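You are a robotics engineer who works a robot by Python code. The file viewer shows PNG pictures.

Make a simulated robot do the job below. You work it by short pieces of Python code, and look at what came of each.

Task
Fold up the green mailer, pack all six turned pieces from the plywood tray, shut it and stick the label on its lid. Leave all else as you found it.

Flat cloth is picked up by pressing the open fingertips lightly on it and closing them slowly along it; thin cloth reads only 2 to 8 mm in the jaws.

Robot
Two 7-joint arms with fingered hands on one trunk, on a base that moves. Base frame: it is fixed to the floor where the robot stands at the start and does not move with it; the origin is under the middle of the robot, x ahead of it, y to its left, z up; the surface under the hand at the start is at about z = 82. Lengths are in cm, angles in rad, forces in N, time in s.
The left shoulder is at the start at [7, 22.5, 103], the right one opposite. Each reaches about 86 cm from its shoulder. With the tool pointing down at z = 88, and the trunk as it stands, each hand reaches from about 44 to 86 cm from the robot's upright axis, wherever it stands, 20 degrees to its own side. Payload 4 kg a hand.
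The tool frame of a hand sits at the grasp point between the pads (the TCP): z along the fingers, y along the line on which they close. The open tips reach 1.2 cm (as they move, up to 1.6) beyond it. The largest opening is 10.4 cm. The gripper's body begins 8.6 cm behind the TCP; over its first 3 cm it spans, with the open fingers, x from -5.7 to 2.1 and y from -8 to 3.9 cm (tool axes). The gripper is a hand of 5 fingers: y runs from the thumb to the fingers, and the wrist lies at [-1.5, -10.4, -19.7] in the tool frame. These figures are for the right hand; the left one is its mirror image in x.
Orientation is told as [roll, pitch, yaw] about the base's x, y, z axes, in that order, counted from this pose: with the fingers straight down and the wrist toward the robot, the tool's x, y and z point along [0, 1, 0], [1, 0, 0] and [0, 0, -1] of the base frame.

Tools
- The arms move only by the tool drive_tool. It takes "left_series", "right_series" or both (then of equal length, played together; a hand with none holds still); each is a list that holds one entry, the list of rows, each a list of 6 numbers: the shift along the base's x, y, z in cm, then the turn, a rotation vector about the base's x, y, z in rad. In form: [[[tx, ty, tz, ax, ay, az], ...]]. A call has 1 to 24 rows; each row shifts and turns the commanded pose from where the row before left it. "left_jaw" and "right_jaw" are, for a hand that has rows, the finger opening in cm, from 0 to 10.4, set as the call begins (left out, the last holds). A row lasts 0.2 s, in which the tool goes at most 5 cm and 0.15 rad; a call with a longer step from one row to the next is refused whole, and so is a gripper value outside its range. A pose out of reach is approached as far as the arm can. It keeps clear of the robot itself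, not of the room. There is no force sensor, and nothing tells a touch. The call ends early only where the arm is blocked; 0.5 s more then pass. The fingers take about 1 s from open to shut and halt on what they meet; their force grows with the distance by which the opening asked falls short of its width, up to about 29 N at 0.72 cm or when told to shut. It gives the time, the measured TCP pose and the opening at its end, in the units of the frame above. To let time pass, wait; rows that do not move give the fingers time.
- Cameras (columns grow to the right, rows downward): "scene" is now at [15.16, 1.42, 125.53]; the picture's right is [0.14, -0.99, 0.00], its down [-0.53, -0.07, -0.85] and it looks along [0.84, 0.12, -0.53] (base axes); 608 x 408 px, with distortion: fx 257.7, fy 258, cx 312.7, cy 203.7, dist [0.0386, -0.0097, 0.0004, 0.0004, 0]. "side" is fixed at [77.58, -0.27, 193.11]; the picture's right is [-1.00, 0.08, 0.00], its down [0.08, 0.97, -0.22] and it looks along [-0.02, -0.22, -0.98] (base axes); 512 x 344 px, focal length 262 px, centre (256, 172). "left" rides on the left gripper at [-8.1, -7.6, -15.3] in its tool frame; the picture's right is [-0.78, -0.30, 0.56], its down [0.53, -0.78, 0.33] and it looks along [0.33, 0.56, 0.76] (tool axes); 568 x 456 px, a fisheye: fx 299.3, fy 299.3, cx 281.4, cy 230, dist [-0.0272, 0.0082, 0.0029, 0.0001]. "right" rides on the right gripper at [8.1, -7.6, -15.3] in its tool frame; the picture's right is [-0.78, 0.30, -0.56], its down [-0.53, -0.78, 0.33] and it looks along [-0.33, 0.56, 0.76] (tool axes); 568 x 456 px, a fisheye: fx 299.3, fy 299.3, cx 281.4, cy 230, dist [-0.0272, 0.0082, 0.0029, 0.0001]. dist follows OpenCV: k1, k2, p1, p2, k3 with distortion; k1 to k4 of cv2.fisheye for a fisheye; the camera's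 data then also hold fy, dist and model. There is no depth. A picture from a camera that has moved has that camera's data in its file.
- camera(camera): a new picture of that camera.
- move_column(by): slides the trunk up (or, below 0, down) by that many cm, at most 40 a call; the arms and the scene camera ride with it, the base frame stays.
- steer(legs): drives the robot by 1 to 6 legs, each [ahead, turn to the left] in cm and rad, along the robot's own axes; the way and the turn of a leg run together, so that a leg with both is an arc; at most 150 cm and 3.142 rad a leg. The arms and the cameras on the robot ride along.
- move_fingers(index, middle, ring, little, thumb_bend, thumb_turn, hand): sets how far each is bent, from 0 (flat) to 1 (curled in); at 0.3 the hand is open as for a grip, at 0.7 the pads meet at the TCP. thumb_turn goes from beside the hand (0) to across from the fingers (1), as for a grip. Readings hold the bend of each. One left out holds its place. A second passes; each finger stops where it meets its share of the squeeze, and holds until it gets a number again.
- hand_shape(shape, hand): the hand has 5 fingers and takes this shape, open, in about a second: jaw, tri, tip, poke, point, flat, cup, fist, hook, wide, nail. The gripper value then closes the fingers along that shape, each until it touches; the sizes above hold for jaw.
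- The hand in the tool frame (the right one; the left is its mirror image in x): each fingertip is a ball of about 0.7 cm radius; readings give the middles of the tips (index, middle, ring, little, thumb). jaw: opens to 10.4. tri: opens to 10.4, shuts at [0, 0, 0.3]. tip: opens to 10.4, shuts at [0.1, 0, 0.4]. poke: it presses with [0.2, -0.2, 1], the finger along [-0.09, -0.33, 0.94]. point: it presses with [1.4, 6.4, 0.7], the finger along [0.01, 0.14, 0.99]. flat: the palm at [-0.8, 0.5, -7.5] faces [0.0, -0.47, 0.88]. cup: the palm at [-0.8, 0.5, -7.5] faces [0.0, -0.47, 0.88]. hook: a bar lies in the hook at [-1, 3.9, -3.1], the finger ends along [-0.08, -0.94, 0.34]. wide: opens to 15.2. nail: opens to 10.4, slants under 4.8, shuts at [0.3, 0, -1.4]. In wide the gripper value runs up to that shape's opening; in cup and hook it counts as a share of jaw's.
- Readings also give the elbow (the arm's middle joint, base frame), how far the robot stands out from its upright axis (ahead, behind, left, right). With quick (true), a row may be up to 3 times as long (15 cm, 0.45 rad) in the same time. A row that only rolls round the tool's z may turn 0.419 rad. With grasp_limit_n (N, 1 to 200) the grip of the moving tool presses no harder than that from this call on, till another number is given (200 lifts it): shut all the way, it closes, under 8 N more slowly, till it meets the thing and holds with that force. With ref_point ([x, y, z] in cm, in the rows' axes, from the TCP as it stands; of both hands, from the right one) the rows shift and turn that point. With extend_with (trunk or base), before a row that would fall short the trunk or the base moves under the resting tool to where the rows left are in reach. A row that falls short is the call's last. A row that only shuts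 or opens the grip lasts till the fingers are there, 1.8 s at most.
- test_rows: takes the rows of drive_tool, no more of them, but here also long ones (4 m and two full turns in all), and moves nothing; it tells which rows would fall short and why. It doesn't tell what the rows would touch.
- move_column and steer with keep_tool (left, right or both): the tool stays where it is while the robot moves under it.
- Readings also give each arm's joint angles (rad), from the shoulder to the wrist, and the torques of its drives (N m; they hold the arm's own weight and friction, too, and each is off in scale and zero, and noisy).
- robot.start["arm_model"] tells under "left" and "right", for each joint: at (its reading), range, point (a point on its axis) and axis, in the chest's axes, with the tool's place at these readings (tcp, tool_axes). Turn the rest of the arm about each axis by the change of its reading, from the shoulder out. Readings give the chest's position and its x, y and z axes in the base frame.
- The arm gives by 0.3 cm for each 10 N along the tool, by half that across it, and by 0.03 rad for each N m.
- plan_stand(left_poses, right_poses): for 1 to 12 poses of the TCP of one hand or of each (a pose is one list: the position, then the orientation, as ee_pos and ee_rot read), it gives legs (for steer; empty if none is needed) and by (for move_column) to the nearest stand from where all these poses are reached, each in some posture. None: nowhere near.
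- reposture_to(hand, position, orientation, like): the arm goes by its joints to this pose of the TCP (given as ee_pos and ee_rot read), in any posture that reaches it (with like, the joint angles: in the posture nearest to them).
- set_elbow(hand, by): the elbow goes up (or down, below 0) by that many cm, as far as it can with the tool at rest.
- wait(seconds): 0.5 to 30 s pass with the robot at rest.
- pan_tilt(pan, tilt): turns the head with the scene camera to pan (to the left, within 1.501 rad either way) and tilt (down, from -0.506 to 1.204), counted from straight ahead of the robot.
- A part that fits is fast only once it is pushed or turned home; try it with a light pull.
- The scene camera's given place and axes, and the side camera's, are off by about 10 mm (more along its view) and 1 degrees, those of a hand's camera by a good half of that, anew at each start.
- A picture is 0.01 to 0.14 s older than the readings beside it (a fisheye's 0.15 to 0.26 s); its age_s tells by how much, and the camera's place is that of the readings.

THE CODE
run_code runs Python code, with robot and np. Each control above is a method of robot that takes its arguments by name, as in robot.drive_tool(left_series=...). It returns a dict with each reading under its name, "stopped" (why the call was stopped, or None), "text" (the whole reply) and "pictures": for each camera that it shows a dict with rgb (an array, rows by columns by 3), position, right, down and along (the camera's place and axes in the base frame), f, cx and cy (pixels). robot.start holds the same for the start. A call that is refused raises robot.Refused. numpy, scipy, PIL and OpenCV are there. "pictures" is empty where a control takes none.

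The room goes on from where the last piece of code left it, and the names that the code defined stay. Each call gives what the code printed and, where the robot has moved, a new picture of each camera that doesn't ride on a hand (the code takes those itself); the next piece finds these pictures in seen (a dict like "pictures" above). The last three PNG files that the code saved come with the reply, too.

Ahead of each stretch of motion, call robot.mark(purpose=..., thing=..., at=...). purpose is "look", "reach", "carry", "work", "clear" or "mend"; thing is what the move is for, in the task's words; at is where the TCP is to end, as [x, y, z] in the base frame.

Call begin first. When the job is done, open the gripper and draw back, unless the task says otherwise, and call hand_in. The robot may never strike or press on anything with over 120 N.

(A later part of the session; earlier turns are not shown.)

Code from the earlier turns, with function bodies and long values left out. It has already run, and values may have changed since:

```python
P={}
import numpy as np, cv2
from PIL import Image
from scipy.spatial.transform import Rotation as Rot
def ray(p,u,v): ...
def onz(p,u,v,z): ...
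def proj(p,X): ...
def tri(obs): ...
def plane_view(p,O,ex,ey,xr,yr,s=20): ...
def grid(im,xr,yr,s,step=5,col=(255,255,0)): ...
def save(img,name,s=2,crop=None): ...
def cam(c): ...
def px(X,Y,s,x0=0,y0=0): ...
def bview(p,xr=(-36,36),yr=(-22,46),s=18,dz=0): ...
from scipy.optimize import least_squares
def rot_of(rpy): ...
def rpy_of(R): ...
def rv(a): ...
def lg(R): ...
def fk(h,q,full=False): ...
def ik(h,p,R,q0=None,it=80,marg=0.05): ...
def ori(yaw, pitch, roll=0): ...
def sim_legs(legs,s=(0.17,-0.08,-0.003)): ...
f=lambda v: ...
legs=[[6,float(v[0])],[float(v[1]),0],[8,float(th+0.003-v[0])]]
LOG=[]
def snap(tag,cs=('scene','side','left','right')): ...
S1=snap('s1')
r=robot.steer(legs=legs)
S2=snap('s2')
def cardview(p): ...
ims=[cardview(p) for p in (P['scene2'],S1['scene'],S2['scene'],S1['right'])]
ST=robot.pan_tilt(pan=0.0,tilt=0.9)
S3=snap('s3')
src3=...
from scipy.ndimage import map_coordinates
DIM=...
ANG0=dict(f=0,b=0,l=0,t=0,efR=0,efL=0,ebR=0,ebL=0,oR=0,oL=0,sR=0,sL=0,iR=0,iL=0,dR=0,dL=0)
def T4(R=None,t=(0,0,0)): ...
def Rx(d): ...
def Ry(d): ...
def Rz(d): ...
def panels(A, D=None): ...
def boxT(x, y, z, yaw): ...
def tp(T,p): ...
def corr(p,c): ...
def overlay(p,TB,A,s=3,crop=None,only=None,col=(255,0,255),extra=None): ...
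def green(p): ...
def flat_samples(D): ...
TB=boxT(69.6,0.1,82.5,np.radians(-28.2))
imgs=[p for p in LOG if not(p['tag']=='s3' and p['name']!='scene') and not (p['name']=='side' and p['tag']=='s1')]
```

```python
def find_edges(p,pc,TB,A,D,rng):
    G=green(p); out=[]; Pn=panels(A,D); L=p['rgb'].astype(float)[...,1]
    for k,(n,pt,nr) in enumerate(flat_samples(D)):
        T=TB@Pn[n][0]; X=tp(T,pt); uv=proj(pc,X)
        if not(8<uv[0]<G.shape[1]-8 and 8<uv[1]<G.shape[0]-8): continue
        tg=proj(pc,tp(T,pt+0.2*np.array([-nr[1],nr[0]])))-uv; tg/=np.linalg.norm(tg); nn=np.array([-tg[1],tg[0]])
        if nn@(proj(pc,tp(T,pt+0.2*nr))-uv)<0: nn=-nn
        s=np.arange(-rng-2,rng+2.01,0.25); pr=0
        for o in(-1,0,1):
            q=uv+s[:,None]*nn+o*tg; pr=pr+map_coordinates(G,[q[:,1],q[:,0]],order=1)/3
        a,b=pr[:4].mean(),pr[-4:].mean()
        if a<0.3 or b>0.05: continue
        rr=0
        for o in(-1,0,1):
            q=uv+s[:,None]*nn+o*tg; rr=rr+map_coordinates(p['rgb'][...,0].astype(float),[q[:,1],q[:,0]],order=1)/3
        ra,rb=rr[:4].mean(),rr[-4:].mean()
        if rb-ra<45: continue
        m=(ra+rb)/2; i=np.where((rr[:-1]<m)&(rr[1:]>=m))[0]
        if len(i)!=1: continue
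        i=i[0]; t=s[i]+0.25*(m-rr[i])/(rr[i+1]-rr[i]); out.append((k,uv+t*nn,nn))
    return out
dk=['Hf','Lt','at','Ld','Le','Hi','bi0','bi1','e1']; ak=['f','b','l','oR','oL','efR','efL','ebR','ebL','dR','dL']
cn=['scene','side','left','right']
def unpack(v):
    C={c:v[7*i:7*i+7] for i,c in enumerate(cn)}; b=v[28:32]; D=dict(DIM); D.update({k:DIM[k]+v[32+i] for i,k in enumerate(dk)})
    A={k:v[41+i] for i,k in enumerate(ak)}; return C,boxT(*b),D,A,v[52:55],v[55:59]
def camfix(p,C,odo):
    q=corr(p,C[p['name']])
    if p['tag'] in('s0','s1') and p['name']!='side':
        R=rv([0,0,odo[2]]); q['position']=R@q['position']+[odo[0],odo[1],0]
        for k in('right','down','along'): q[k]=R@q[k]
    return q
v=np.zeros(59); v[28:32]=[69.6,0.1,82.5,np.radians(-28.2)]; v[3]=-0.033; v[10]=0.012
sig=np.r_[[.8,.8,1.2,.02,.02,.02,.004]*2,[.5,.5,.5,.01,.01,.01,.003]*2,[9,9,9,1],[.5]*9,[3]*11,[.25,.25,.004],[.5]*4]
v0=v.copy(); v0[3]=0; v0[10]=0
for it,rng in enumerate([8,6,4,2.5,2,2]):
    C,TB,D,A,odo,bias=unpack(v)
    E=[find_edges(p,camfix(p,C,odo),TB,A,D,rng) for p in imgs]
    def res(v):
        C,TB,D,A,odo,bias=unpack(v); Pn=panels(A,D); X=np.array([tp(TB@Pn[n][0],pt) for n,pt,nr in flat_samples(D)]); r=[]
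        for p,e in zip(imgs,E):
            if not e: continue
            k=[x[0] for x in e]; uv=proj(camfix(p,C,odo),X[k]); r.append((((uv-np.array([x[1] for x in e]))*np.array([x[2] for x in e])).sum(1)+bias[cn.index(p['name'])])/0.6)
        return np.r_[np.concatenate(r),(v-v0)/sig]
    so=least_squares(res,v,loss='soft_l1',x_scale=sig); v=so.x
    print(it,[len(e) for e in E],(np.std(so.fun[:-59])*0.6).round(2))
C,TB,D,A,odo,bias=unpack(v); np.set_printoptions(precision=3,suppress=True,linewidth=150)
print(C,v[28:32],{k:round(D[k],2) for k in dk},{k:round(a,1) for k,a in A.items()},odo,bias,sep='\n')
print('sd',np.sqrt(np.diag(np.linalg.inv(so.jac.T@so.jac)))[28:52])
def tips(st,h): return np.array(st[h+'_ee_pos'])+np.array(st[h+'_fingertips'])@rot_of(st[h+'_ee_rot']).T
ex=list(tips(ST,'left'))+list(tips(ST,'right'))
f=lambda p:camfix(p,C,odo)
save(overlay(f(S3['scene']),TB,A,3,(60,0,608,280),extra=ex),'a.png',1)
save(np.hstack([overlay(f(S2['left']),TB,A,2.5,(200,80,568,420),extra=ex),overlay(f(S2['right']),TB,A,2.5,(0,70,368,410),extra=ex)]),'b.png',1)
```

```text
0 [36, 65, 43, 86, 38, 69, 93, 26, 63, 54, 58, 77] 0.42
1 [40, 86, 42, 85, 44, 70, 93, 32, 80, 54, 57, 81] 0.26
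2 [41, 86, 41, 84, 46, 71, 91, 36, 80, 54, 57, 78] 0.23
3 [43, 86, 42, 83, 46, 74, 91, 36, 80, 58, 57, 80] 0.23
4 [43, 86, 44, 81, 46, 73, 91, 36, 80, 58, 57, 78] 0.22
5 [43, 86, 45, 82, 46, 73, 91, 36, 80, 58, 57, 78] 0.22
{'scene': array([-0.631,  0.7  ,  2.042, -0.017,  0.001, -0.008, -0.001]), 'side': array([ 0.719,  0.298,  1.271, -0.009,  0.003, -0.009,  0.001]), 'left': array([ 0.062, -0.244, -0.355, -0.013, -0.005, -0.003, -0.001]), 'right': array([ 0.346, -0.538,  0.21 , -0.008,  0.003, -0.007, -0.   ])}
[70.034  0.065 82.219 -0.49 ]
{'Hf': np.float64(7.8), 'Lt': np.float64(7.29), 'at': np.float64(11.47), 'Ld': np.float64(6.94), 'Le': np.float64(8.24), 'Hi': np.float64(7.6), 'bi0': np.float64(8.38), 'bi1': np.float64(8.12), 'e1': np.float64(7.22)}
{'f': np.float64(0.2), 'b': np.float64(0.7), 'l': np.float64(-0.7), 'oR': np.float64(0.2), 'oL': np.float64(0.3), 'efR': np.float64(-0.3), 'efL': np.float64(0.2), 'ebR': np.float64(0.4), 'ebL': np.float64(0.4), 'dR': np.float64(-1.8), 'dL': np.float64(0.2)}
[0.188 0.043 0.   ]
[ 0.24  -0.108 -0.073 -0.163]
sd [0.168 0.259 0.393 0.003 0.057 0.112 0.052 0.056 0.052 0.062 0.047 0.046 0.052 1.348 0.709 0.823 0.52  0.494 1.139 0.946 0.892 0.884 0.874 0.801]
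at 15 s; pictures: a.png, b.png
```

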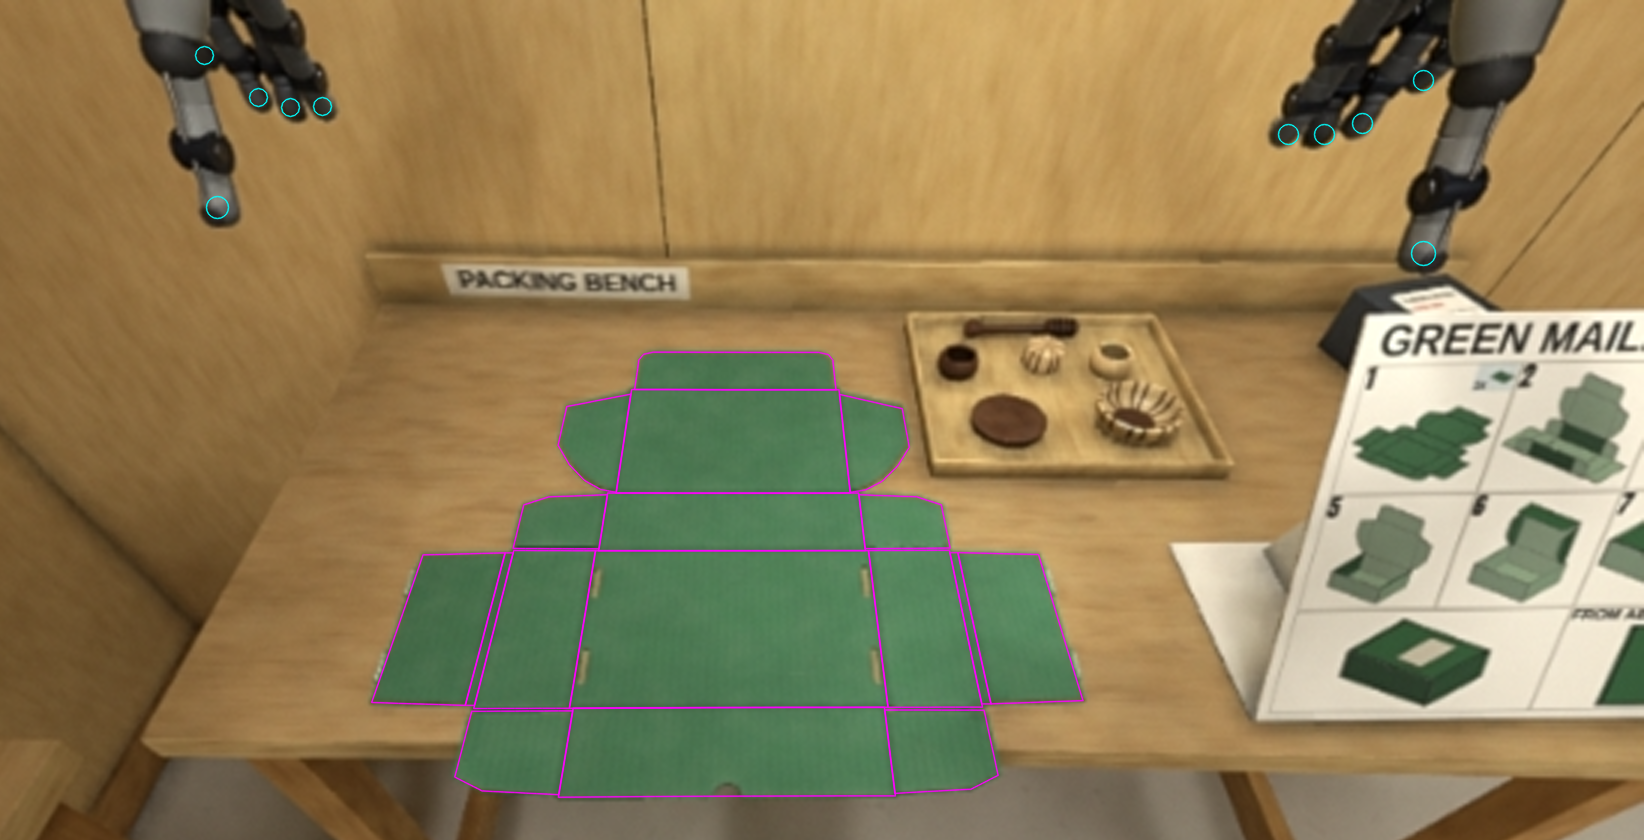

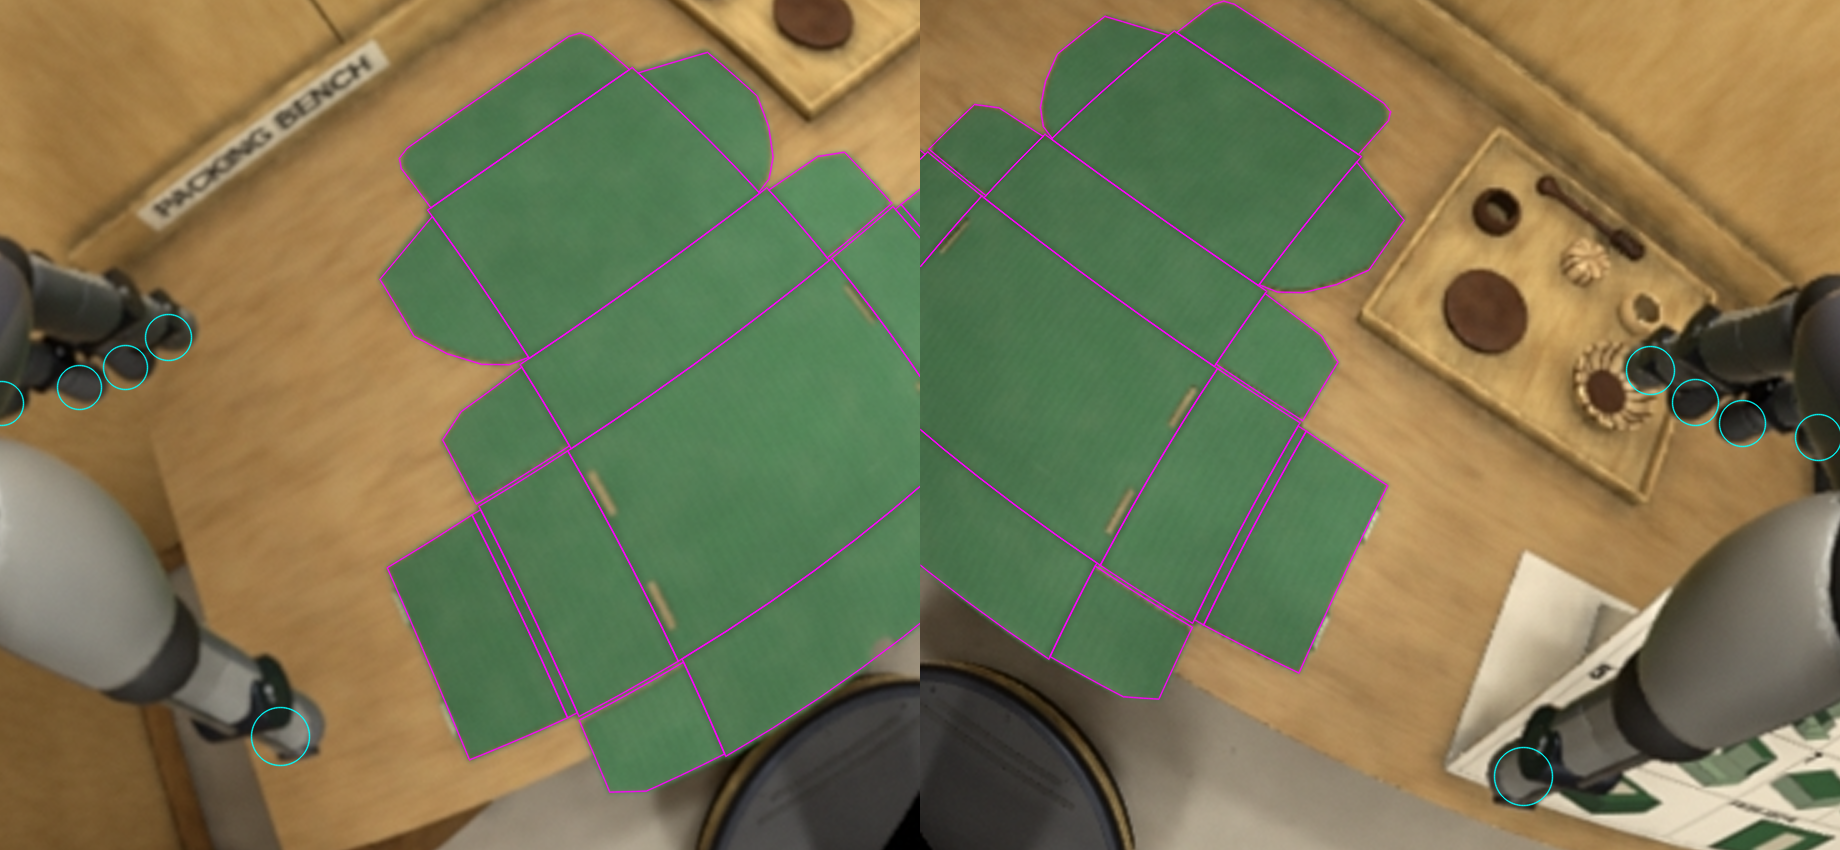

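```python
CAL=C; DIM.update(D); DIM['Hf']=7.75; DIM['Le']=8.18; DIM['Lt']=7.25
def fx(p): return corr(p,CAL[p['name']])
def toolview(p,st,h,x,s=28,yr=(-16,10),zr=(-26,4)):
    R=rot_of(st[h+'_ee_rot']); o=np.array(st[h+'_ee_pos'])+R[:,0]*x
    zz=(-zr[1],-zr[0])
    return grid(plane_view(fx(p),o,R[:,1],-R[:,2],yr,zz,s),yr,zz,s,2)
save(np.hstack([toolview(S2['scene'],ST,'right',0.5),toolview(S2['right'],ST,'right',0.5)]),'a.png',1)
def cr(p,b,s): return overlay(fx(p),None,{},s,b,extra=ex)
save(np.vstack([np.hstack([cr(S3['left'],(200,170,300,250),7),cr(S3['left'],(260,320,360,400),7)]),np.hstack([cr(S3['right'],(270,175,370,255),7),cr(S3['right'],(205,325,305,405),7)])]),'b.png',1)
save(cr(S3['side'],(290,90,450,190),9),'c.png',1)
```

```text
at 15 s; pictures: a.png, b.png, c.png
```

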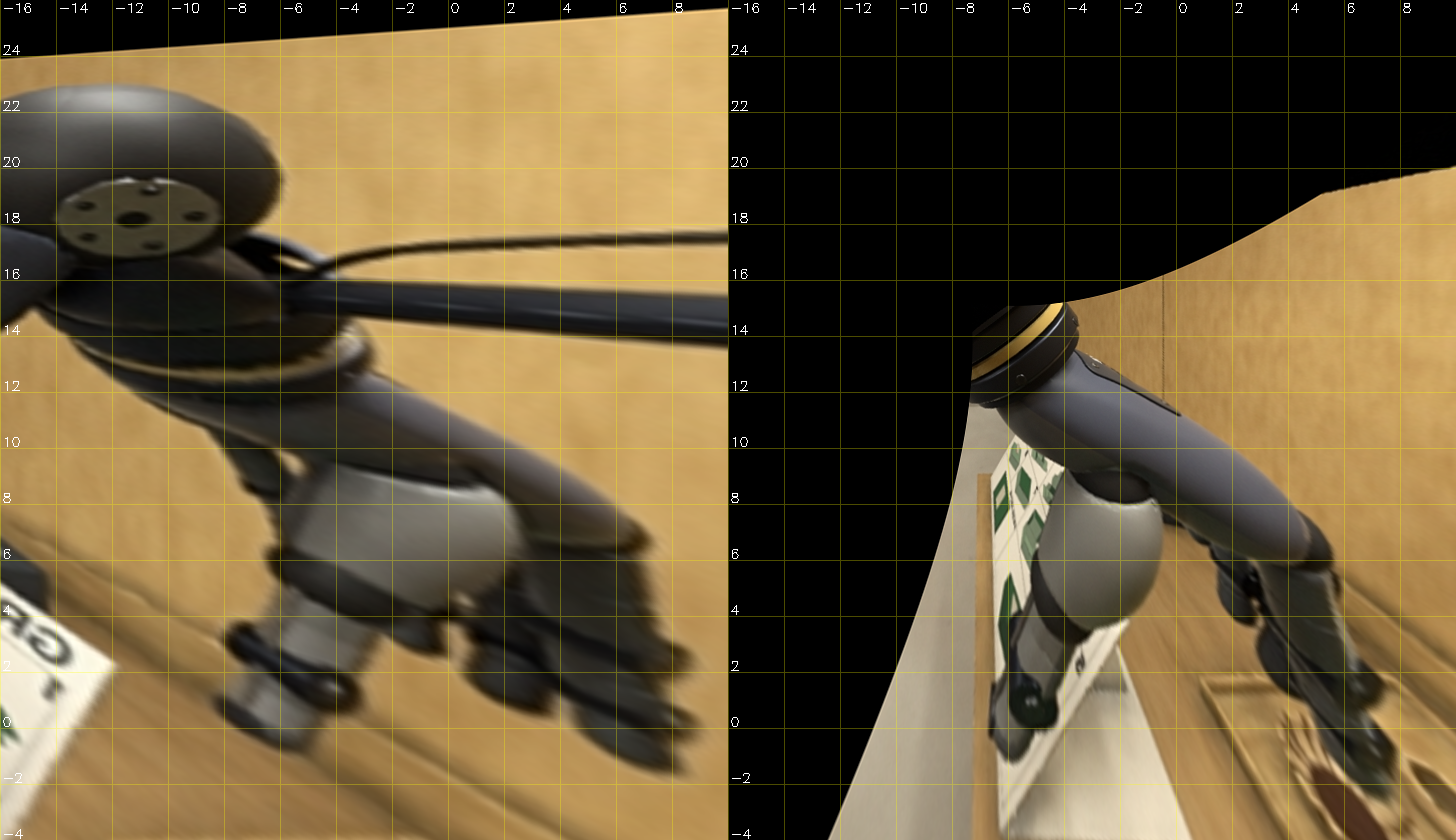

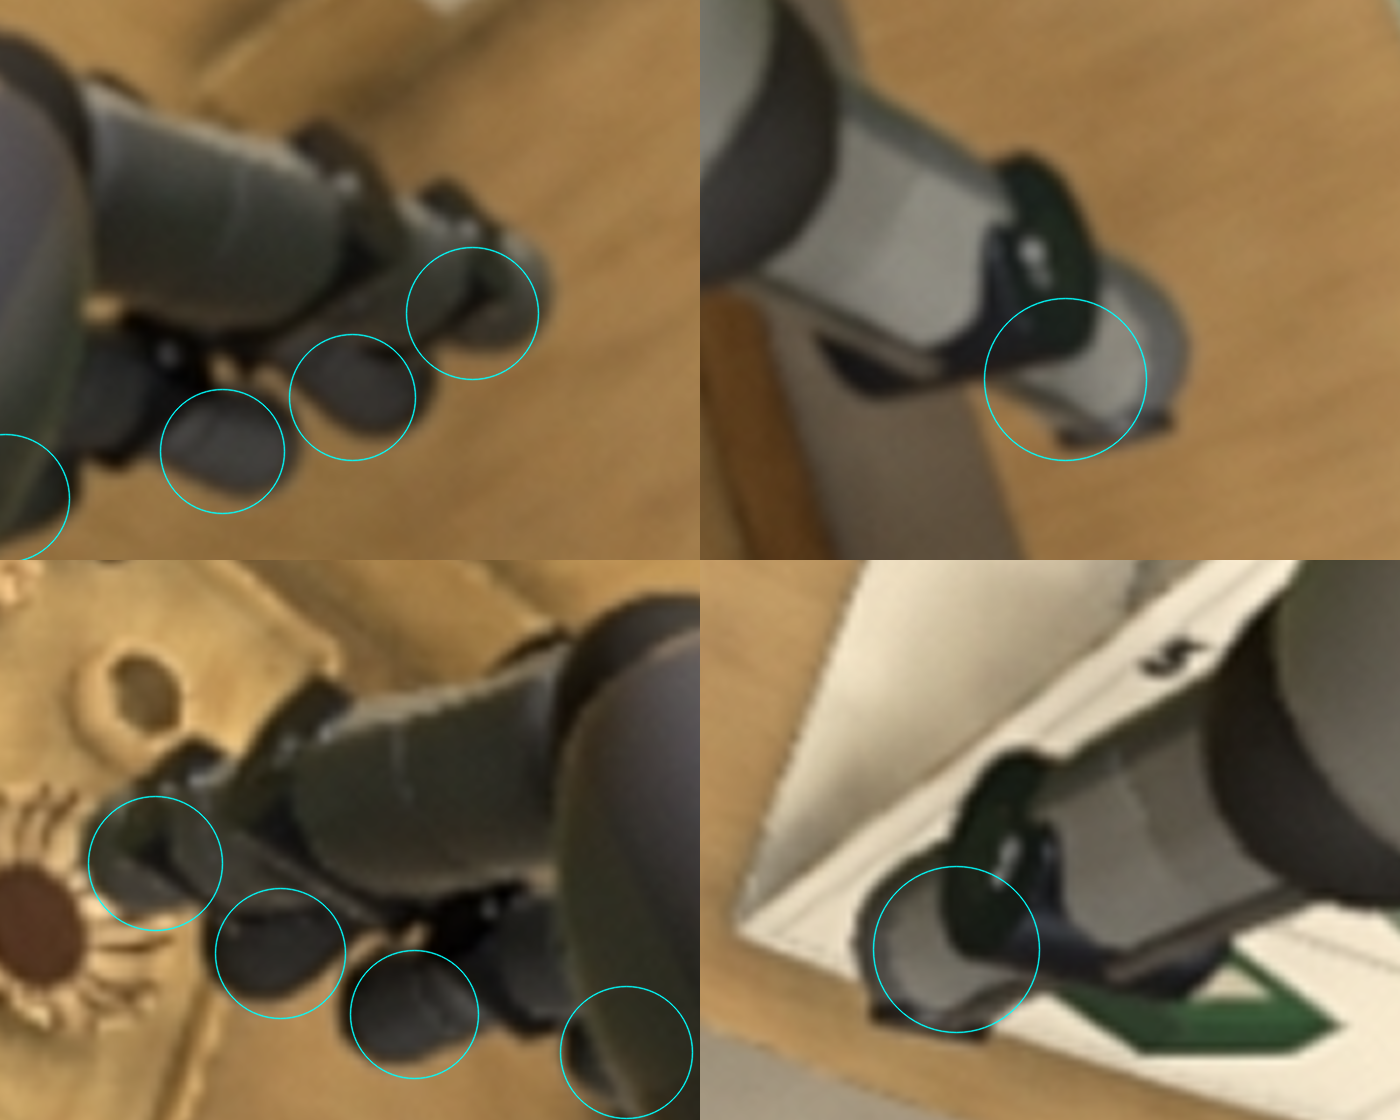

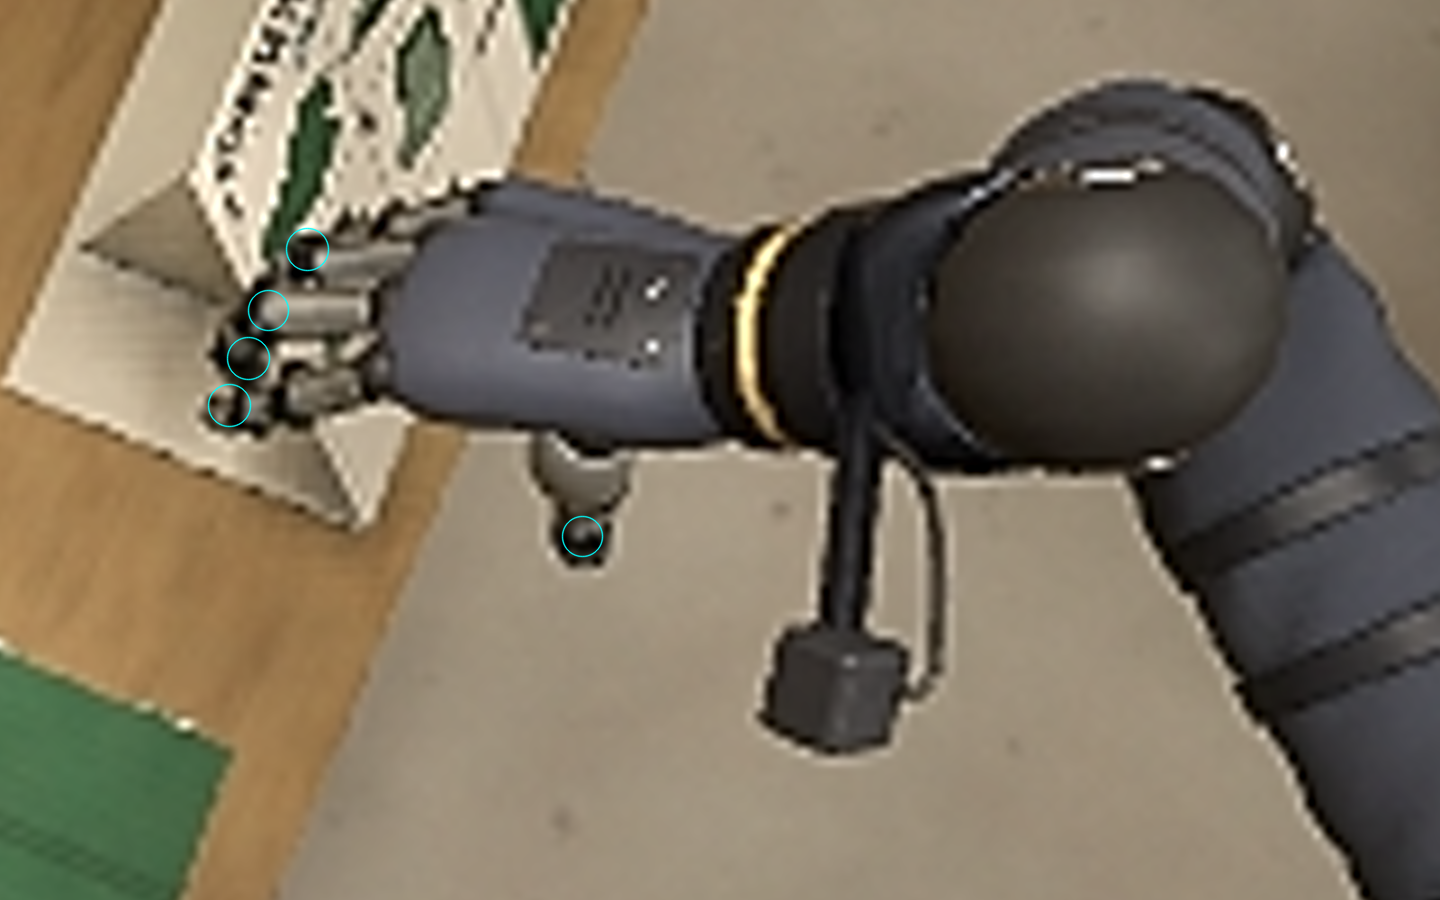

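```python
src4='''
TW=boxT(70.03,0.07,82.22,-0.490)      # work frame: X right, U ahead, Z over the blank's upper face
RW=TW[:3,:3]; OW=TW[:3,3]
def toW(p): return (np.asarray(p,float)-OW)@RW
def toB(p): return np.asarray(p,float)@RW.T+OW
RT0=np.array([[-1,0,0],[0,1,0],[0,0,-1.]]).T
def ori(yaw=0,pitch=0,roll=0): return Rz(yaw)@Ry(roll)@Rx(pitch)@RT0
def unori(R):
    e=Rot.from_matrix(R@RT0.T).as_euler('xyz',degrees=True); return np.array([e[2],e[0],e[1]])
def meas(h,st=None):
    st=st or ST; return toW(st[h+'_ee_pos']),RW.T@rot_of(st[h+'_ee_rot'])
def tipsW(h,st=None):
    st=st or ST; p,R=meas(h,st); return p+np.array(st[h+'_fingertips'])@R.T
def at(R,loc,P): return (np.array(P,float)-R@np.array(loc,float),R)     # pose that puts tool point loc at P
def jawtips(w,h):
    k=w/10.4; bump=0.45*4*k*(1-k)
    o=np.array([[0.6,5.9,0.3],[-1.1,5.9,0.4],[-2.8,6,0],[-4.3,5.7,-1.9],[0,-6,0.2]]); c=np.array([[0.6,.7,.4],[-1.1,.7,.4],[-2.7,.8,0],[-4.2,1,-1.2],[0,-.8,.3]])
    t=o*k+c*(1-k); t[:,2]+=bump
    return t*([-1,1,1] if h=='left' else 1)
def hand_spheres(h,t):
    t=np.array(t,float)*([-1,1,1] if h=='left' else 1); S=[]
    def cap(a,b,ra,rb,n,tag):
        for s in np.linspace(0,1,n): S.append((*(np.array(a)*(1-s)+np.array(b)*s),ra*(1-s)+rb*s,tag))
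    M=np.array([[1.0,3.1,-7.1],[-1.2,3.1,-7.3],[-3.0,2.7,-7.2],[-4.5,2.0,-7.2]]); LL=[(4.7,3.6),(4.9,3.7),(4.7,3.6),(3.9,3.0)]
    for i in range(4):
        d=t[i]-M[i]; L=np.linalg.norm(d); u=d/L; l1,l2=LL[i]; L2=min(L,l1+l2-1e-3)
        a=(l1*l1-l2*l2+L2*L2)/(2*L2); hh=np.sqrt(max(l1*l1-a*a,0)); n=np.cross([1,0,0],u); n/=np.linalg.norm(n)
        K=M[i]+u*a*L/L2+n*-hh
        cap(M[i],K,1.1,0.95,4,10+i); cap(K,t[i]-(t[i]-K)*0.3,0.95,0.75,3,10+i); S.append((*t[i],0.7,i))
        cap(M[i],(M[i][0]*0.5-0.7,-4.5,-12.3),1.3,2.0,6,20)
    B=np.array([0.2,-2.2,-9.0]); d=t[4]-B; L=np.linalg.norm(d); n=np.cross([1,0,0],d/L); hh=np.sqrt(max(10.3**2-L*L,0.5))*0.4
    K=B+d*0.5+n*hh; K2=B+d*0.78+n*hh*0.7
    cap(B,K,1.7,1.5,4,14); cap(K,K2,1.1,1.0,3,14); S.append((*(K2+t[4])/2,0.8,14)); S.append((*t[4],0.7,4))
    cap((-1.5,-6.0,-13.8),(-1.5,-10.4,-19.7),3.2,4.6,4,21)
    cap((1.5,-7.4,-15.6),(8.1,-7.6,-15.8),0.8,0.8,5,22); S.append((8.6,-8.4,-16.5,2.6,22))
    S=np.array(S)
    if h=='left': S[:,0]*=-1
    return S
def spheresW(h,pose,t):
    S=hand_spheres(h,t); S[:,:3]=pose[0]+S[:,:3]@pose[1].T; return S
def poly_dist(Pl,poly):
    q=np.array(poly,float); a=q; b=np.roll(q,-1,0); e=b-a
    d=Pl[:,None,:2]-a[None]; s=np.clip((d*e).sum(-1)/(e*e).sum(-1),0,1); dd=np.linalg.norm(d-s[...,None]*e,axis=-1).min(1)
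    cr=e[None,:,0]*d[...,1]-e[None,:,1]*d[...,0]; ins=(cr>=0).all(1)|(cr<=0).all(1); dd[ins]=0
    return np.hypot(dd,Pl[:,2]+0.12)-0.12
EDGE=lambda X:-12.45-0.019*X
def clear(S,BW,A,skip=()):
    out={}
    if BW is not None:
      for n,(T,poly) in panels(A).items():
        if n in skip: continue
        M=BW@T; Pl=(S[:,:3]-M[:3,3])@M[:3,:3]; d=poly_dist(Pl,poly)-S[:,3]; i=d.argmin(); out[n]=(d[i],int(S[i,4]))
    du=np.maximum(EDGE(S[:,0])-S[:,1],0); dz=S[:,2]+0.25; d=np.where(du>0,np.hypot(du,np.maximum(dz,0)),dz)-S[:,3]; i=d.argmin(); out['table']=(d[i],int(S[i,4]))
    M=T4(Rx(62),(42,-10,0)); Pl=(S[:,:3]-M[:3,3])@M[:3,:3]; d=poly_dist(Pl,[(0,0),(43,0),(43,32.5),(0,32.5)])-S[:,3]; i=d.argmin(); out['card']=(d[i],int(S[i,4]))
    return out
def near(o,lim=1.0): return {k:(round(float(v[0]),1),v[1]) for k,v in sorted(o.items(),key=lambda kv:kv[1][0]) if v[0]<lim}
def hh(S1,S2):
    d=np.linalg.norm(S1[:,None,:3]-S2[None,:,:3],axis=-1)-S1[:,None,3]-S2[None,:,3]; i,j=np.unravel_index(d.argmin(),d.shape); return round(float(d[i,j]),1),int(S1[i,4]),int(S2[j,4])
def lerp(a,b,s): return (a[0]*(1-s)+b[0]*s, rv(lg(b[1]@a[1].T)*s)@a[1])
def seg(a,b,v=4.0,w=0.13,n=None):
    if n is None: n=max(1,int(np.ceil(max(np.linalg.norm(b[0]-a[0])/v,np.linalg.norm(lg(b[1]@a[1].T))/w)-1e-6)))
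    return [lerp(a,b,(i+1)/n) for i in range(n)]
def path(a,ws,v=4.0,w=0.13):
    out=[]
    for b in ws: out+=seg(a,b,v,w); a=b
    return out
def bez(a,ws,v=4.0,w=0.13,n=None):
    # one flowing curve from a to ws[-1], with the poses between as control points
    cps=[a]+list(ws)
    def f(s):
        c=cps
        while len(c)>1: c=[lerp(c[i],c[i+1],s) for i in range(len(c)-1)]
        return c[0]
    ss=np.linspace(0,1,61); Q=[f(s) for s in ss]
    c=np.r_[0,np.cumsum([max(np.linalg.norm(Q[i+1][0]-Q[i][0])/v,np.linalg.norm(lg(Q[i+1][1]@Q[i][1].T))/w,1e-6) for i in range(60)])]
    n=n or int(np.ceil(c[-1])); return [f(np.interp(c[-1]*(i+1)/n,c,ss)) for i in range(n)]
def rows_of(a,ps):
    out=[]
    for b in ps:
        out.append([float(x) for x in np.r_[RW@(b[0]-a[0]),RW@lg(b[1]@a[1].T)]]); a=b
    return out
def pad(L,Rr):
    n=max(len(L or []),len(Rr or []))
    return [(None if not x else x+[x[-1]]*(n-len(x))) for x in (L,Rr)],n
def test(L=None,R=None):
    kw={}
    for h,ps in(('left',L),('right',R)):
        if ps:
            k=int(np.ceil(len(ps)/24)); q=ps[::-1][::k][::-1]
            t=robot.test_rows(**{h+'_series':[rows_of(CMD[h],q)]}); print(h,len(ps),t['text'][:600])
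def show():
    for h in('left','right'):
        p,R=meas(h); print(h,'p',p.round(2),'ypr',unori(R).round(1),'err',(p-CMD[h][0]).round(2),np.degrees(lg(R@CMD[h][1].T)).round(1),'w',ST[h+'_width'],'q',ST[h+'_joint angles'],'elb',toW(ST[h+'_elbow']).round(0))
def go(L=None,R=None,lj=None,rj=None,quiet=False,**kw):
    global ST
    (L,R),n=pad(L,R); m=int(np.ceil(n/24)); sz=int(np.ceil(n/m))
    for i in range(0,n,sz):
        a=dict(kw)
        for h,ps,j in(('left',L,lj),('right',R,rj)):
            if ps:
                a[h+'_series']=[rows_of(CMD[h],ps[i:i+sz])]
                if j is not None and i==0: a[h+'_jaw']=float(j)
        ST=robot.drive_tool(**a)
        for h,ps in(('left',L),('right',R)):
            if ps: CMD[h]=ps[i:i+sz][-1]
        extra=[l for l in ST['text'].split('\\n') if not l.startswith(('left_','right_','clock','trunk travel','robot x','stands','chest','head'))]
        if extra: print('NOTE',extra)
        if ST['stopped']:
            print('STOPPED',ST['stopped']); show(); return False
    if not quiet: show()
    return True
def mark(purpose,thing,pose): robot.mark(purpose=purpose,thing=thing,at=[round(float(x),1) for x in toB(pose[0])])
def snap(tag,cs=('scene','side','left','right')):
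    out={}
    for c in cs:
        p=dict(robot.camera(camera=c)['pictures'][c]); p['name']=c; p['tag']=tag; p['st']={k:v for k,v in ST.items() if k not in('pictures','text')}
        out[c]=p; LOG.append(p)
    return out
def chestW():
    C=np.array(ST['chest axes']).T; return toW(ST['chest position']),RW.T@C
def iksim(h,ps,q=None,chest=None,every=1):
    o,C=chest or chestW(); q=np.array(ST[h+'_joint angles']) if q is None else q; out=[]
    for i,(p,R) in enumerate(ps):
        q,e1,e2,pts=ik(h,C.T@(p-o),C.T@R,q,marg=0.01)
        if e1>0.2 or e2>0.02 or i%every==0 or i==len(ps)-1: print(i,q.round(2),round(e1,1),round(e2,2),'elbow',(pts[3]@C.T+o).round(0))
    return q
def BWof(x=0,u=0,yaw=0,z=0): return T4(Rz(yaw),(x,u,z))
def ov(p,BW,A,s=3,crop=None,only=None,tp_=True):
    ex=[toB(t) for h in('left','right') for t in tipsW(h,p['st'])] if tp_ and 'left_ee_pos' in p['st'] else None
    return overlay(fx(p),None if BW is None else TW@BW,A,s,crop,only,extra=ex)
def pv(p,z=0,xr=(-36,36),yr=(-25,45),s=14,step=5): return grid(plane_view(fx(p),toB([0,0,z]),RW[:,0],RW[:,1],xr,yr,s),xr,yr,s,step)
def out(name,*ims):
    H=max(i.shape[0] for i in ims); Image.fromarray(np.hstack([np.pad(i,((0,H-i.shape[0]),(0,0),(0,0))) for i in ims])).save(name)
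'''
open('util4.py','w').write(src4); exec(src4)
CMD={h:meas(h) for h in('left','right')}; show(); print(chestW())
out('a.png',pv(S3['scene'],-0.25,(-50,55),(-25,55),14))
# holder and fork
LH=(np.array([-5.5,-0.5,1.3]),ori(-70,0))
def fork(phi,X=7,r=5.9,w=4.0):
    pit=np.interp(phi,[0,30,90,120],[72,55,12,-5]); R=ori(0,pit); c,s=np.cos(np.radians(phi)),np.sin(np.radians(phi))
    P=np.array([X,-8.6-r*c,r*s])+0.95*np.array([0,-s,-c])
    return at(R,jawtips(w,'right')[4],P)
SL=spheresW('left',LH,jawtips(7,'left'))
for phi in (0,15,30,60,90,105,120):
    S=spheresW('right',fork(phi),jawtips(4,'right')); print(phi,near(clear(S,BWof(),{'f':phi})),hh(S,SL),near(clear(SL,BWof(),{'f':phi}),2))
F0=fork(0); Fpre=(F0[0]+[0,-5,-1.0],F0[1])
pL=bez(CMD['left'],[(np.array([-12,-3,20.]),ori(-55,0)),(LH[0]+[0,0,2.5],LH[1])]); pR=bez(CMD['right'],[(np.array([14,-24,16.]),ori(0,45)),Fpre])
iksim('left',pL,every=4); iksim('right',pR+[fork(a) for a in range(0,121,10)],every=4)
test(pL,pR+[fork(a) for a in range(0,121,20)])
```

```text
left p [-22.1    1.37  37.74] ypr [-0.7 -0.   0.1] err [0. 0. 0.] [0. 0. 0.] w 10.35 q [1.339, 0.644, -0.536, 1.761, 0.927, -2.009, 0.604] elb [-39. -21.  33.]
right p [28.73 -4.71 38.84] ypr [-0.6 -0.1  0. ] err [0. 0. 0.] [0. 0. 0.] w 10.39 q [1.419, 0.815, -0.618, 1.932, 1.157, -2.009, 0.768] elb [ 48. -25.  36.]
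(array([  2.442, -55.15 ,  37.56 ]), array([[ 0.011, -1.   , -0.   ],
       [ 1.   ,  0.011,  0.   ],
       [-0.   ,  0.   ,  1.   ]]))
0 {'f': (-0.1, 14)} (13.3, 0, 10) {'base': (-0.2, 1), 'table': (0.1, 1)}
15 {'f': (0.0, 4)} (12.6, 0, 10) {'base': (-0.2, 1), 'table': (0.1, 1)}
30 {'f': (0.0, 4)} (11.8, 0, 20) {'base': (-0.2, 1), 'table': (0.1, 1)}
60 {'f': (0.0, 4)} (9.4, 0, 20) {'base': (-0.2, 1), 'table': (0.1, 1)}
90 {'f': (0.0, 4)} (6.8, 22, 22) {'base': (-0.2, 1), 'table': (0.1, 1)}
105 {'f': (0.0, 4)} (5.4, 22, 22) {'base': (-0.2, 1), 'table': (0.1, 1)}
120 {'f': (0.0, 4)} (5.2, 22, 22) {'base': (-0.2, 1), 'table': (0.1, 1), 'f': (1.3, 14)}
0 [ 1.27  0.66 -0.52  1.82  0.98 -1.95  0.54] 0.0 0.0 elbow [-39. -22.  31.]
4 [ 0.97  0.67 -0.52  1.92  1.11 -1.67  0.19] 0.0 0.0 elbow [-39. -25.  24.]
8 [ 0.77  0.57 -0.65  1.77  1.14 -1.4  -0.3 ] 0.0 0.0 elbow [-37. -27.  18.]
10 [ 0.72  0.48 -0.73  1.6   1.14 -1.29 -0.53] 0.0 0.0 elbow [-34. -27.  16.]
0 [ 1.31  0.87 -0.6   2.15  1.12 -1.95  0.89] 0.0 0.0 elbow [ 50. -27.  34.]
2 [ 1.13  0.93 -0.64  2.5   0.9  -1.86  1.1 ] 0.4 0.01 elbow [ 51. -29.  30.]
3 [ 1.11  0.86 -0.76  2.5   0.75 -1.85  1.14] 3.7 0.08 elbow [ 49. -28.  29.]
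4 [ 1.09  0.76 -0.97  2.5   0.46 -1.88  1.22] 6.7 0.12 elbow [ 47. -26.  27.]
5 [ 0.58  0.48 -1.05  2.5  -0.4  -1.86  0.97] 8.2 0.12 elbow [ 39. -31.  13.]
6 [-0.09  0.41 -0.91  2.5  -1.   -1.29  0.93] 5.8 0.11 elbow [ 37. -50.   7.]
7 [-0.38  0.41 -0.82  2.5  -1.23 -0.99  1.05] 2.4 0.05 elbow [ 37. -59.   8.]
8 [-0.46  0.45 -0.85  2.43 -1.45 -0.92  1.27] 0.0 0.0 elbow [ 38. -61.  10.]
12 [-0.2   0.29 -0.93  1.73 -2.07 -1.07  2.  ] 0.0 0.0 elbow [ 33. -54.   6.]
16 [-0.35  0.1  -0.69  2.14 -1.3  -0.71  1.11] 0.0 0.0 elbow [ 27. -58.   6.]
20 [-0.02 -0.11 -0.56  2.19 -0.53 -1.33  0.38] 0.0 0.0 elbow [ 20. -47.   5.]
24 [ 0.33 -0.27 -0.33  1.87 -0.32 -1.72  0.21] 0.0 0.0 elbow [ 16. -36.   8.]
left 11 every row is in reach
left fingertips at the last pose, as now bent (base frame): [[70.9, -0.6, 85.7], [72.5, -0.9, 85.6], [74.2, -1.2, 86.0], [75.7, -1.2, 87.9], [73.1, 10.9, 85.8]]
right 19 right hand would fall short: row 4, 5, 6, 7, 8, 9, 10, 11, 12, 13, 14, 15, 16, 17 (row 4: joint 4 at its end (1 is at the shoulder); short by 4.2 cm and 0.105 rad; another posture of the arm reaches the last pose; with extend_with the robot looks for a place from which the rows are in reach)
right fingertips at the last pose, as now bent (base frame): [[68.9, -6.7, 87.5], [68.2, -8.2, 87.4], [67.4, -9.7, 87.8], [66.6, -11.0, 89.7], [58.3, -1.7, 88.6]]
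at 15 s; pictures: scene, side, a.png
```

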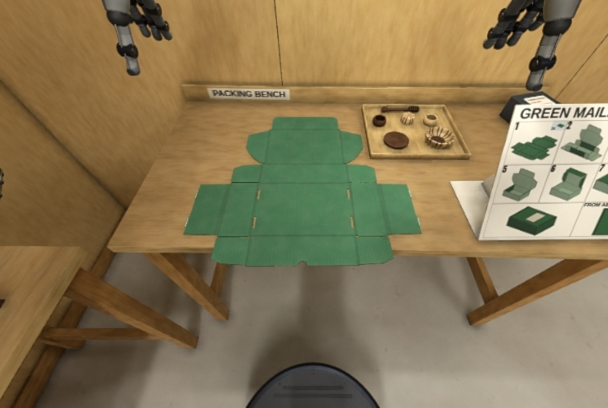

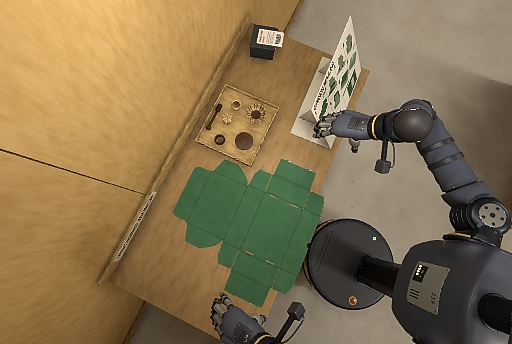

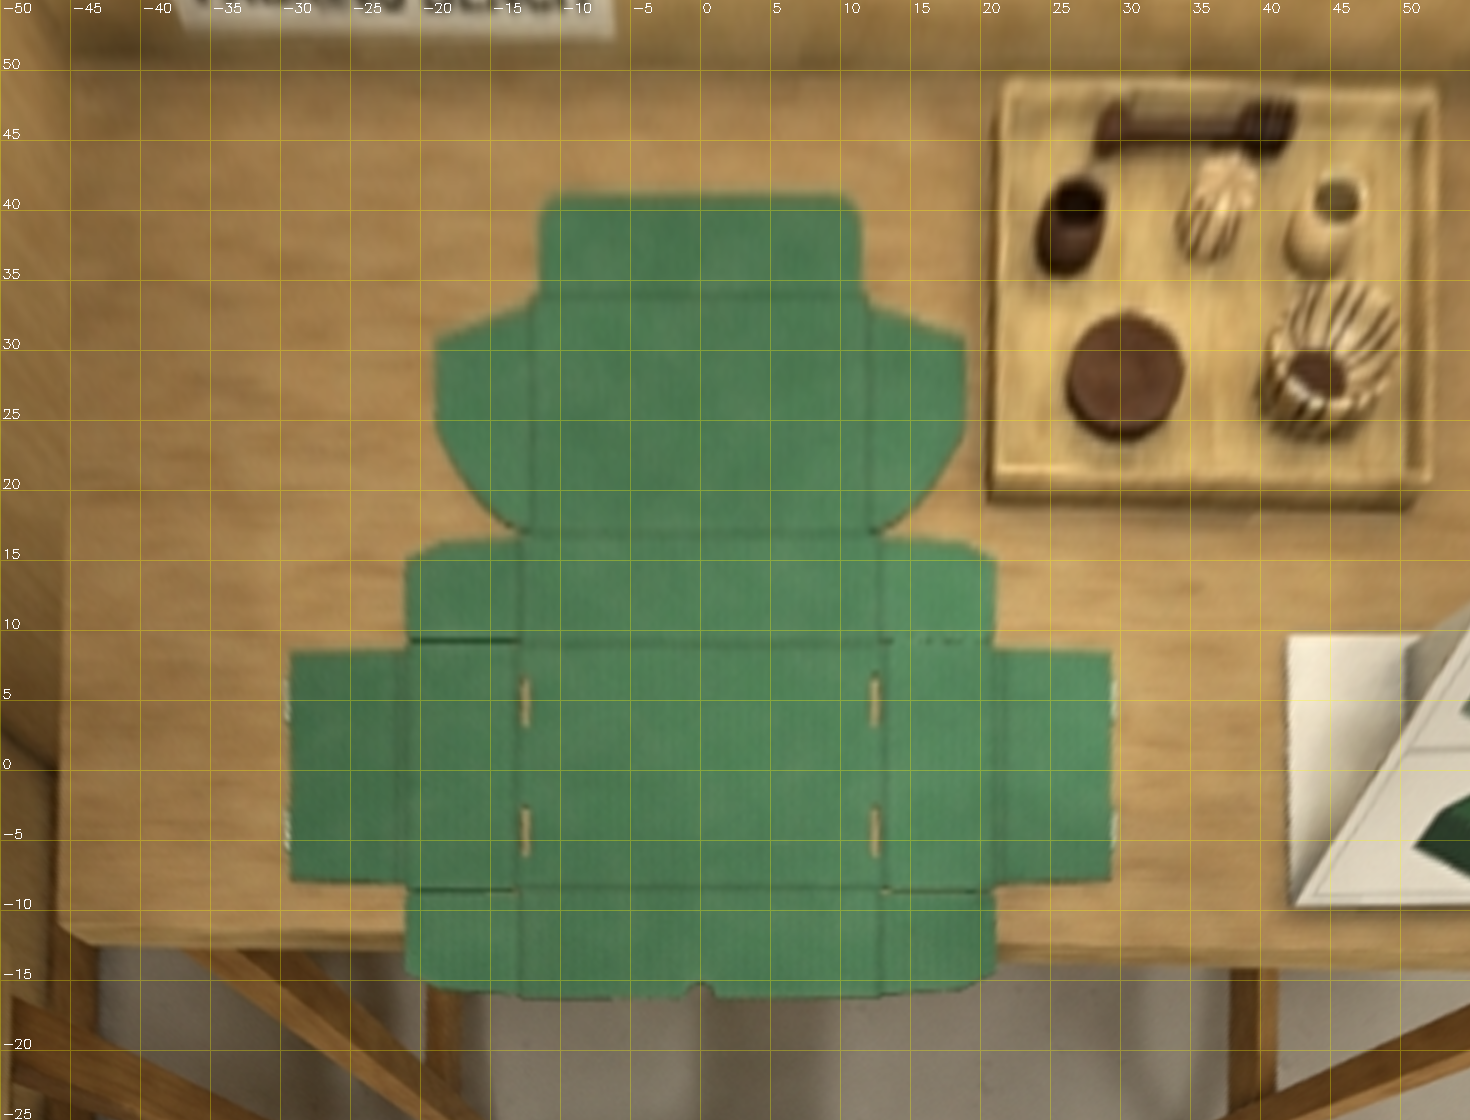

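```python
EDGE=lambda X:-11.85-0.02*X
def fork(phi,X=7.5,r=5.9,w=4.0):
    pit=np.interp(phi,[0,30,90,120],[72,55,12,-5]); R=ori(np.interp(phi,[0,90],[25,0]),pit); c,s=np.cos(np.radians(phi)),np.sin(np.radians(phi))
    P=np.array([X,-8.6-r*c,r*s])+0.95*np.array([0,-s,-c])
    return at(R,jawtips(w,'right')[4],P)
F0=fork(0); Fpre=(F0[0]+[1.8,-4.2,-0.6],F0[1])
pR=bez(CMD['right'],[(np.array([24,-8,14.]),ori(20,10)),(np.array([14,-19,5.]),ori(28,45)),Fpre])
print(F0,Fpre)
for p in pR:
    S=spheresW('right',p,jawtips(7,'right')); print(p[0].round(0),near(clear(S,BWof(),{}),5))
iksim('right',pR+[fork(a) for a in range(0,121,10)],every=2)
test(None,pR+[fork(a) for a in range(0,121,20)])
```

```text
(array([  7.411, -14.308,   1.925]), array([[-0.906, -0.131, -0.402],
       [-0.423,  0.28 ,  0.862],
       [ 0.   ,  0.951, -0.309]])) (array([  9.211, -18.508,   1.325]), array([[-0.906, -0.131, -0.402],
       [-0.423,  0.28 ,  0.862],
       [ 0.   ,  0.951, -0.309]]))
[28. -5. 35.] {}
[27. -6. 32.] {}
[26. -7. 28.] {}
[25. -8. 25.] {}
[24. -9. 21.] {}
[ 22. -10.  18.] {}
[ 21. -12.  15.] {}
[ 19. -13.  12.] {}
[ 17. -15.   9.] {}
[ 15. -16.   7.] {'efR': (3.6, 4), 'f': (4.8, 4)}
[ 14. -17.   5.] {'efR': (2.6, 4), 'f': (2.8, 4)}
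[ 12. -18.   4.] {'f': (2.3, 4), 'efR': (2.5, 4)}
[ 11. -18.   2.] {'f': (2.8, 4), 'efR': (3.3, 4)}
[  9. -19.   1.] {'f': (3.2, 4), 'efR': (4.4, 4)}
0 [ 1.3   0.87 -0.6   2.05  1.15 -1.91  0.77] 0.0 0.0 elbow [ 50. -27.  33.]
2 [ 1.02  0.99 -0.57  2.26  1.06 -1.65  0.79] 0.0 0.0 elbow [ 52. -32.  29.]
4 [ 0.69  1.1  -0.57  2.44  0.82 -1.33  0.83] 0.0 0.0 elbow [ 54. -37.  26.]
6 [ 0.27  1.12 -0.57  2.5   0.35 -0.98  0.91] 0.9 0.01 elbow [ 54. -43.  23.]
7 [-0.01  1.04 -0.53  2.5   0.01 -0.81  0.95] 0.8 0.01 elbow [ 53. -47.  20.]
8 [-0.24  0.93 -0.51  2.48 -0.33 -0.65  1.01] 0.0 0.0 elbow [ 51. -52.  17.]
10 [-0.59  0.46 -0.31  2.27 -0.95 -0.07  1.15] 0.0 0.0 elbow [ 39. -63.  12.]
12 [-0.68 -0.12 -0.03  2.   -0.94  0.66  0.81] 0.0 0.0 elbow [ 21. -67.  11.]
14 [-0.53 -0.23 -0.02  1.81 -0.89  0.78  0.68] 0.0 0.0 elbow [ 17. -63.   9.]
16 [-0.59 -0.18 -0.18  2.03 -1.11  0.36  0.86] 0.0 0.0 elbow [ 19. -65.  10.]
18 [-0.33  0.28 -0.62  2.2  -0.96 -0.52  0.95] 0.0 0.0 elbow [ 33. -57.   7.]
20 [-0.1   0.23 -0.7   2.27 -0.59 -1.01  0.66] 0.0 0.0 elbow [ 31. -50.   5.]
22 [ 0.08  0.07 -0.64  2.21 -0.41 -1.4   0.51] 0.0 0.0 elbow [ 26. -44.   5.]
24 [ 0.25 -0.05 -0.53  2.07 -0.28 -1.64  0.43] 0.0 0.0 elbow [ 22. -39.   6.]
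26 [ 0.39 -0.12 -0.44  1.88 -0.17 -1.77  0.37] 0.0 0.0 elbow [ 21. -34.   8.]
right 21 right hand would fall short: row 7, 8, 9, 10, 11, 12, 13, 14 (row 7: joint 4 at its end (1 is at the shoulder); short by 2.9 cm and 0.07 rad; another posture of the arm reaches the last pose; with extend_with the robot looks for a place from which the rows are in reach)
right fingertips at the last pose, as now bent (base frame): [[68.7, -7.1, 87.4], [67.9, -8.6, 87.3], [67.2, -10.2, 87.7], [66.4, -11.5, 89.6], [58.1, -2.1, 88.5]]
at 15 s; pictures: scene, side
```

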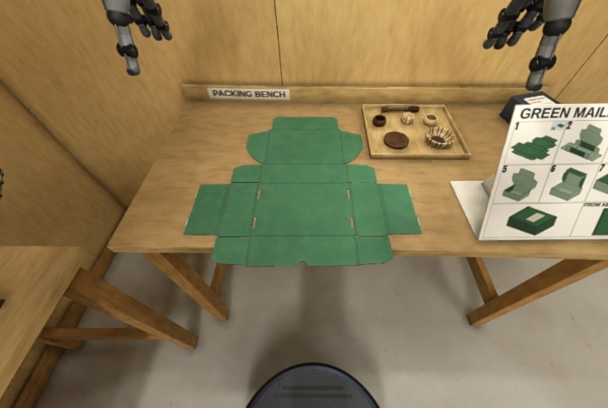

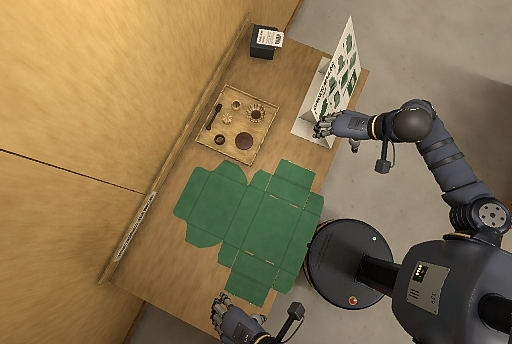

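```python
pR=bez(CMD['right'],[(np.array([24,2,12.]),ori(10,0)),(np.array([18,-5,5.]),ori(25,25)),(np.array([13,-17,5.]),ori(25,60)),Fpre])
for p in pR:
    S=spheresW('right',p,jawtips(5,'right')); print(p[0].round(0),near(clear(S,BWof(),{}),5),hh(S,SL))
test(None,pR+[fork(a) for a in range(0,121,20)])
```

```text
[28. -4. 35.] {} (37.4, 0, 20)
[27. -3. 31.] {} (34.4, 0, 20)
[26. -3. 28.] {} (31.5, 0, 20)
[25. -2. 24.] {} (28.7, 0, 20)
[24. -2. 20.] {} (25.9, 0, 20)
[23. -3. 17.] {} (23.3, 0, 20)
[21. -4. 13.] {} (20.8, 0, 20)
[20. -5. 11.] {} (18.6, 0, 10)
[18. -7.  8.] {} (17.0, 0, 10)
[17. -9.  7.] {'efR': (3.7, 4), 'table': (3.9, 4), 'oR': (4.4, 4)} (16.0, 0, 10)
[ 15. -11.   6.] {'efR': (2.2, 4), 'table': (2.5, 4), 'f': (3.7, 4), 'oR': (4.5, 4)} (15.7, 0, 10)
[ 14. -13.   5.] {'efR': (1.0, 4), 'f': (1.8, 4), 'table': (2.4, 4)} (15.9, 0, 10)
[ 13. -15.   4.] {'efR': (-0.1, 4), 'f': (-0.0, 4), 'table': (3.6, 4)} (16.5, 0, 10)
[ 11. -17.   3.] {'f': (0.6, 4), 'efR': (1.3, 4), 'table': (5.0, 4)} (17.3, 0, 10)
[  9. -19.   1.] {'f': (2.3, 4), 'efR': (3.9, 4)} (17.9, 0, 10)
right 22 every row is in reach
right fingertips at the last pose, as now bent (base frame): [[68.7, -7.1, 87.5], [67.9, -8.6, 87.4], [67.2, -10.2, 87.8], [66.4, -11.5, 89.7], [58.1, -2.1, 88.6]]
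at 15 s; pictures: scene, side
```

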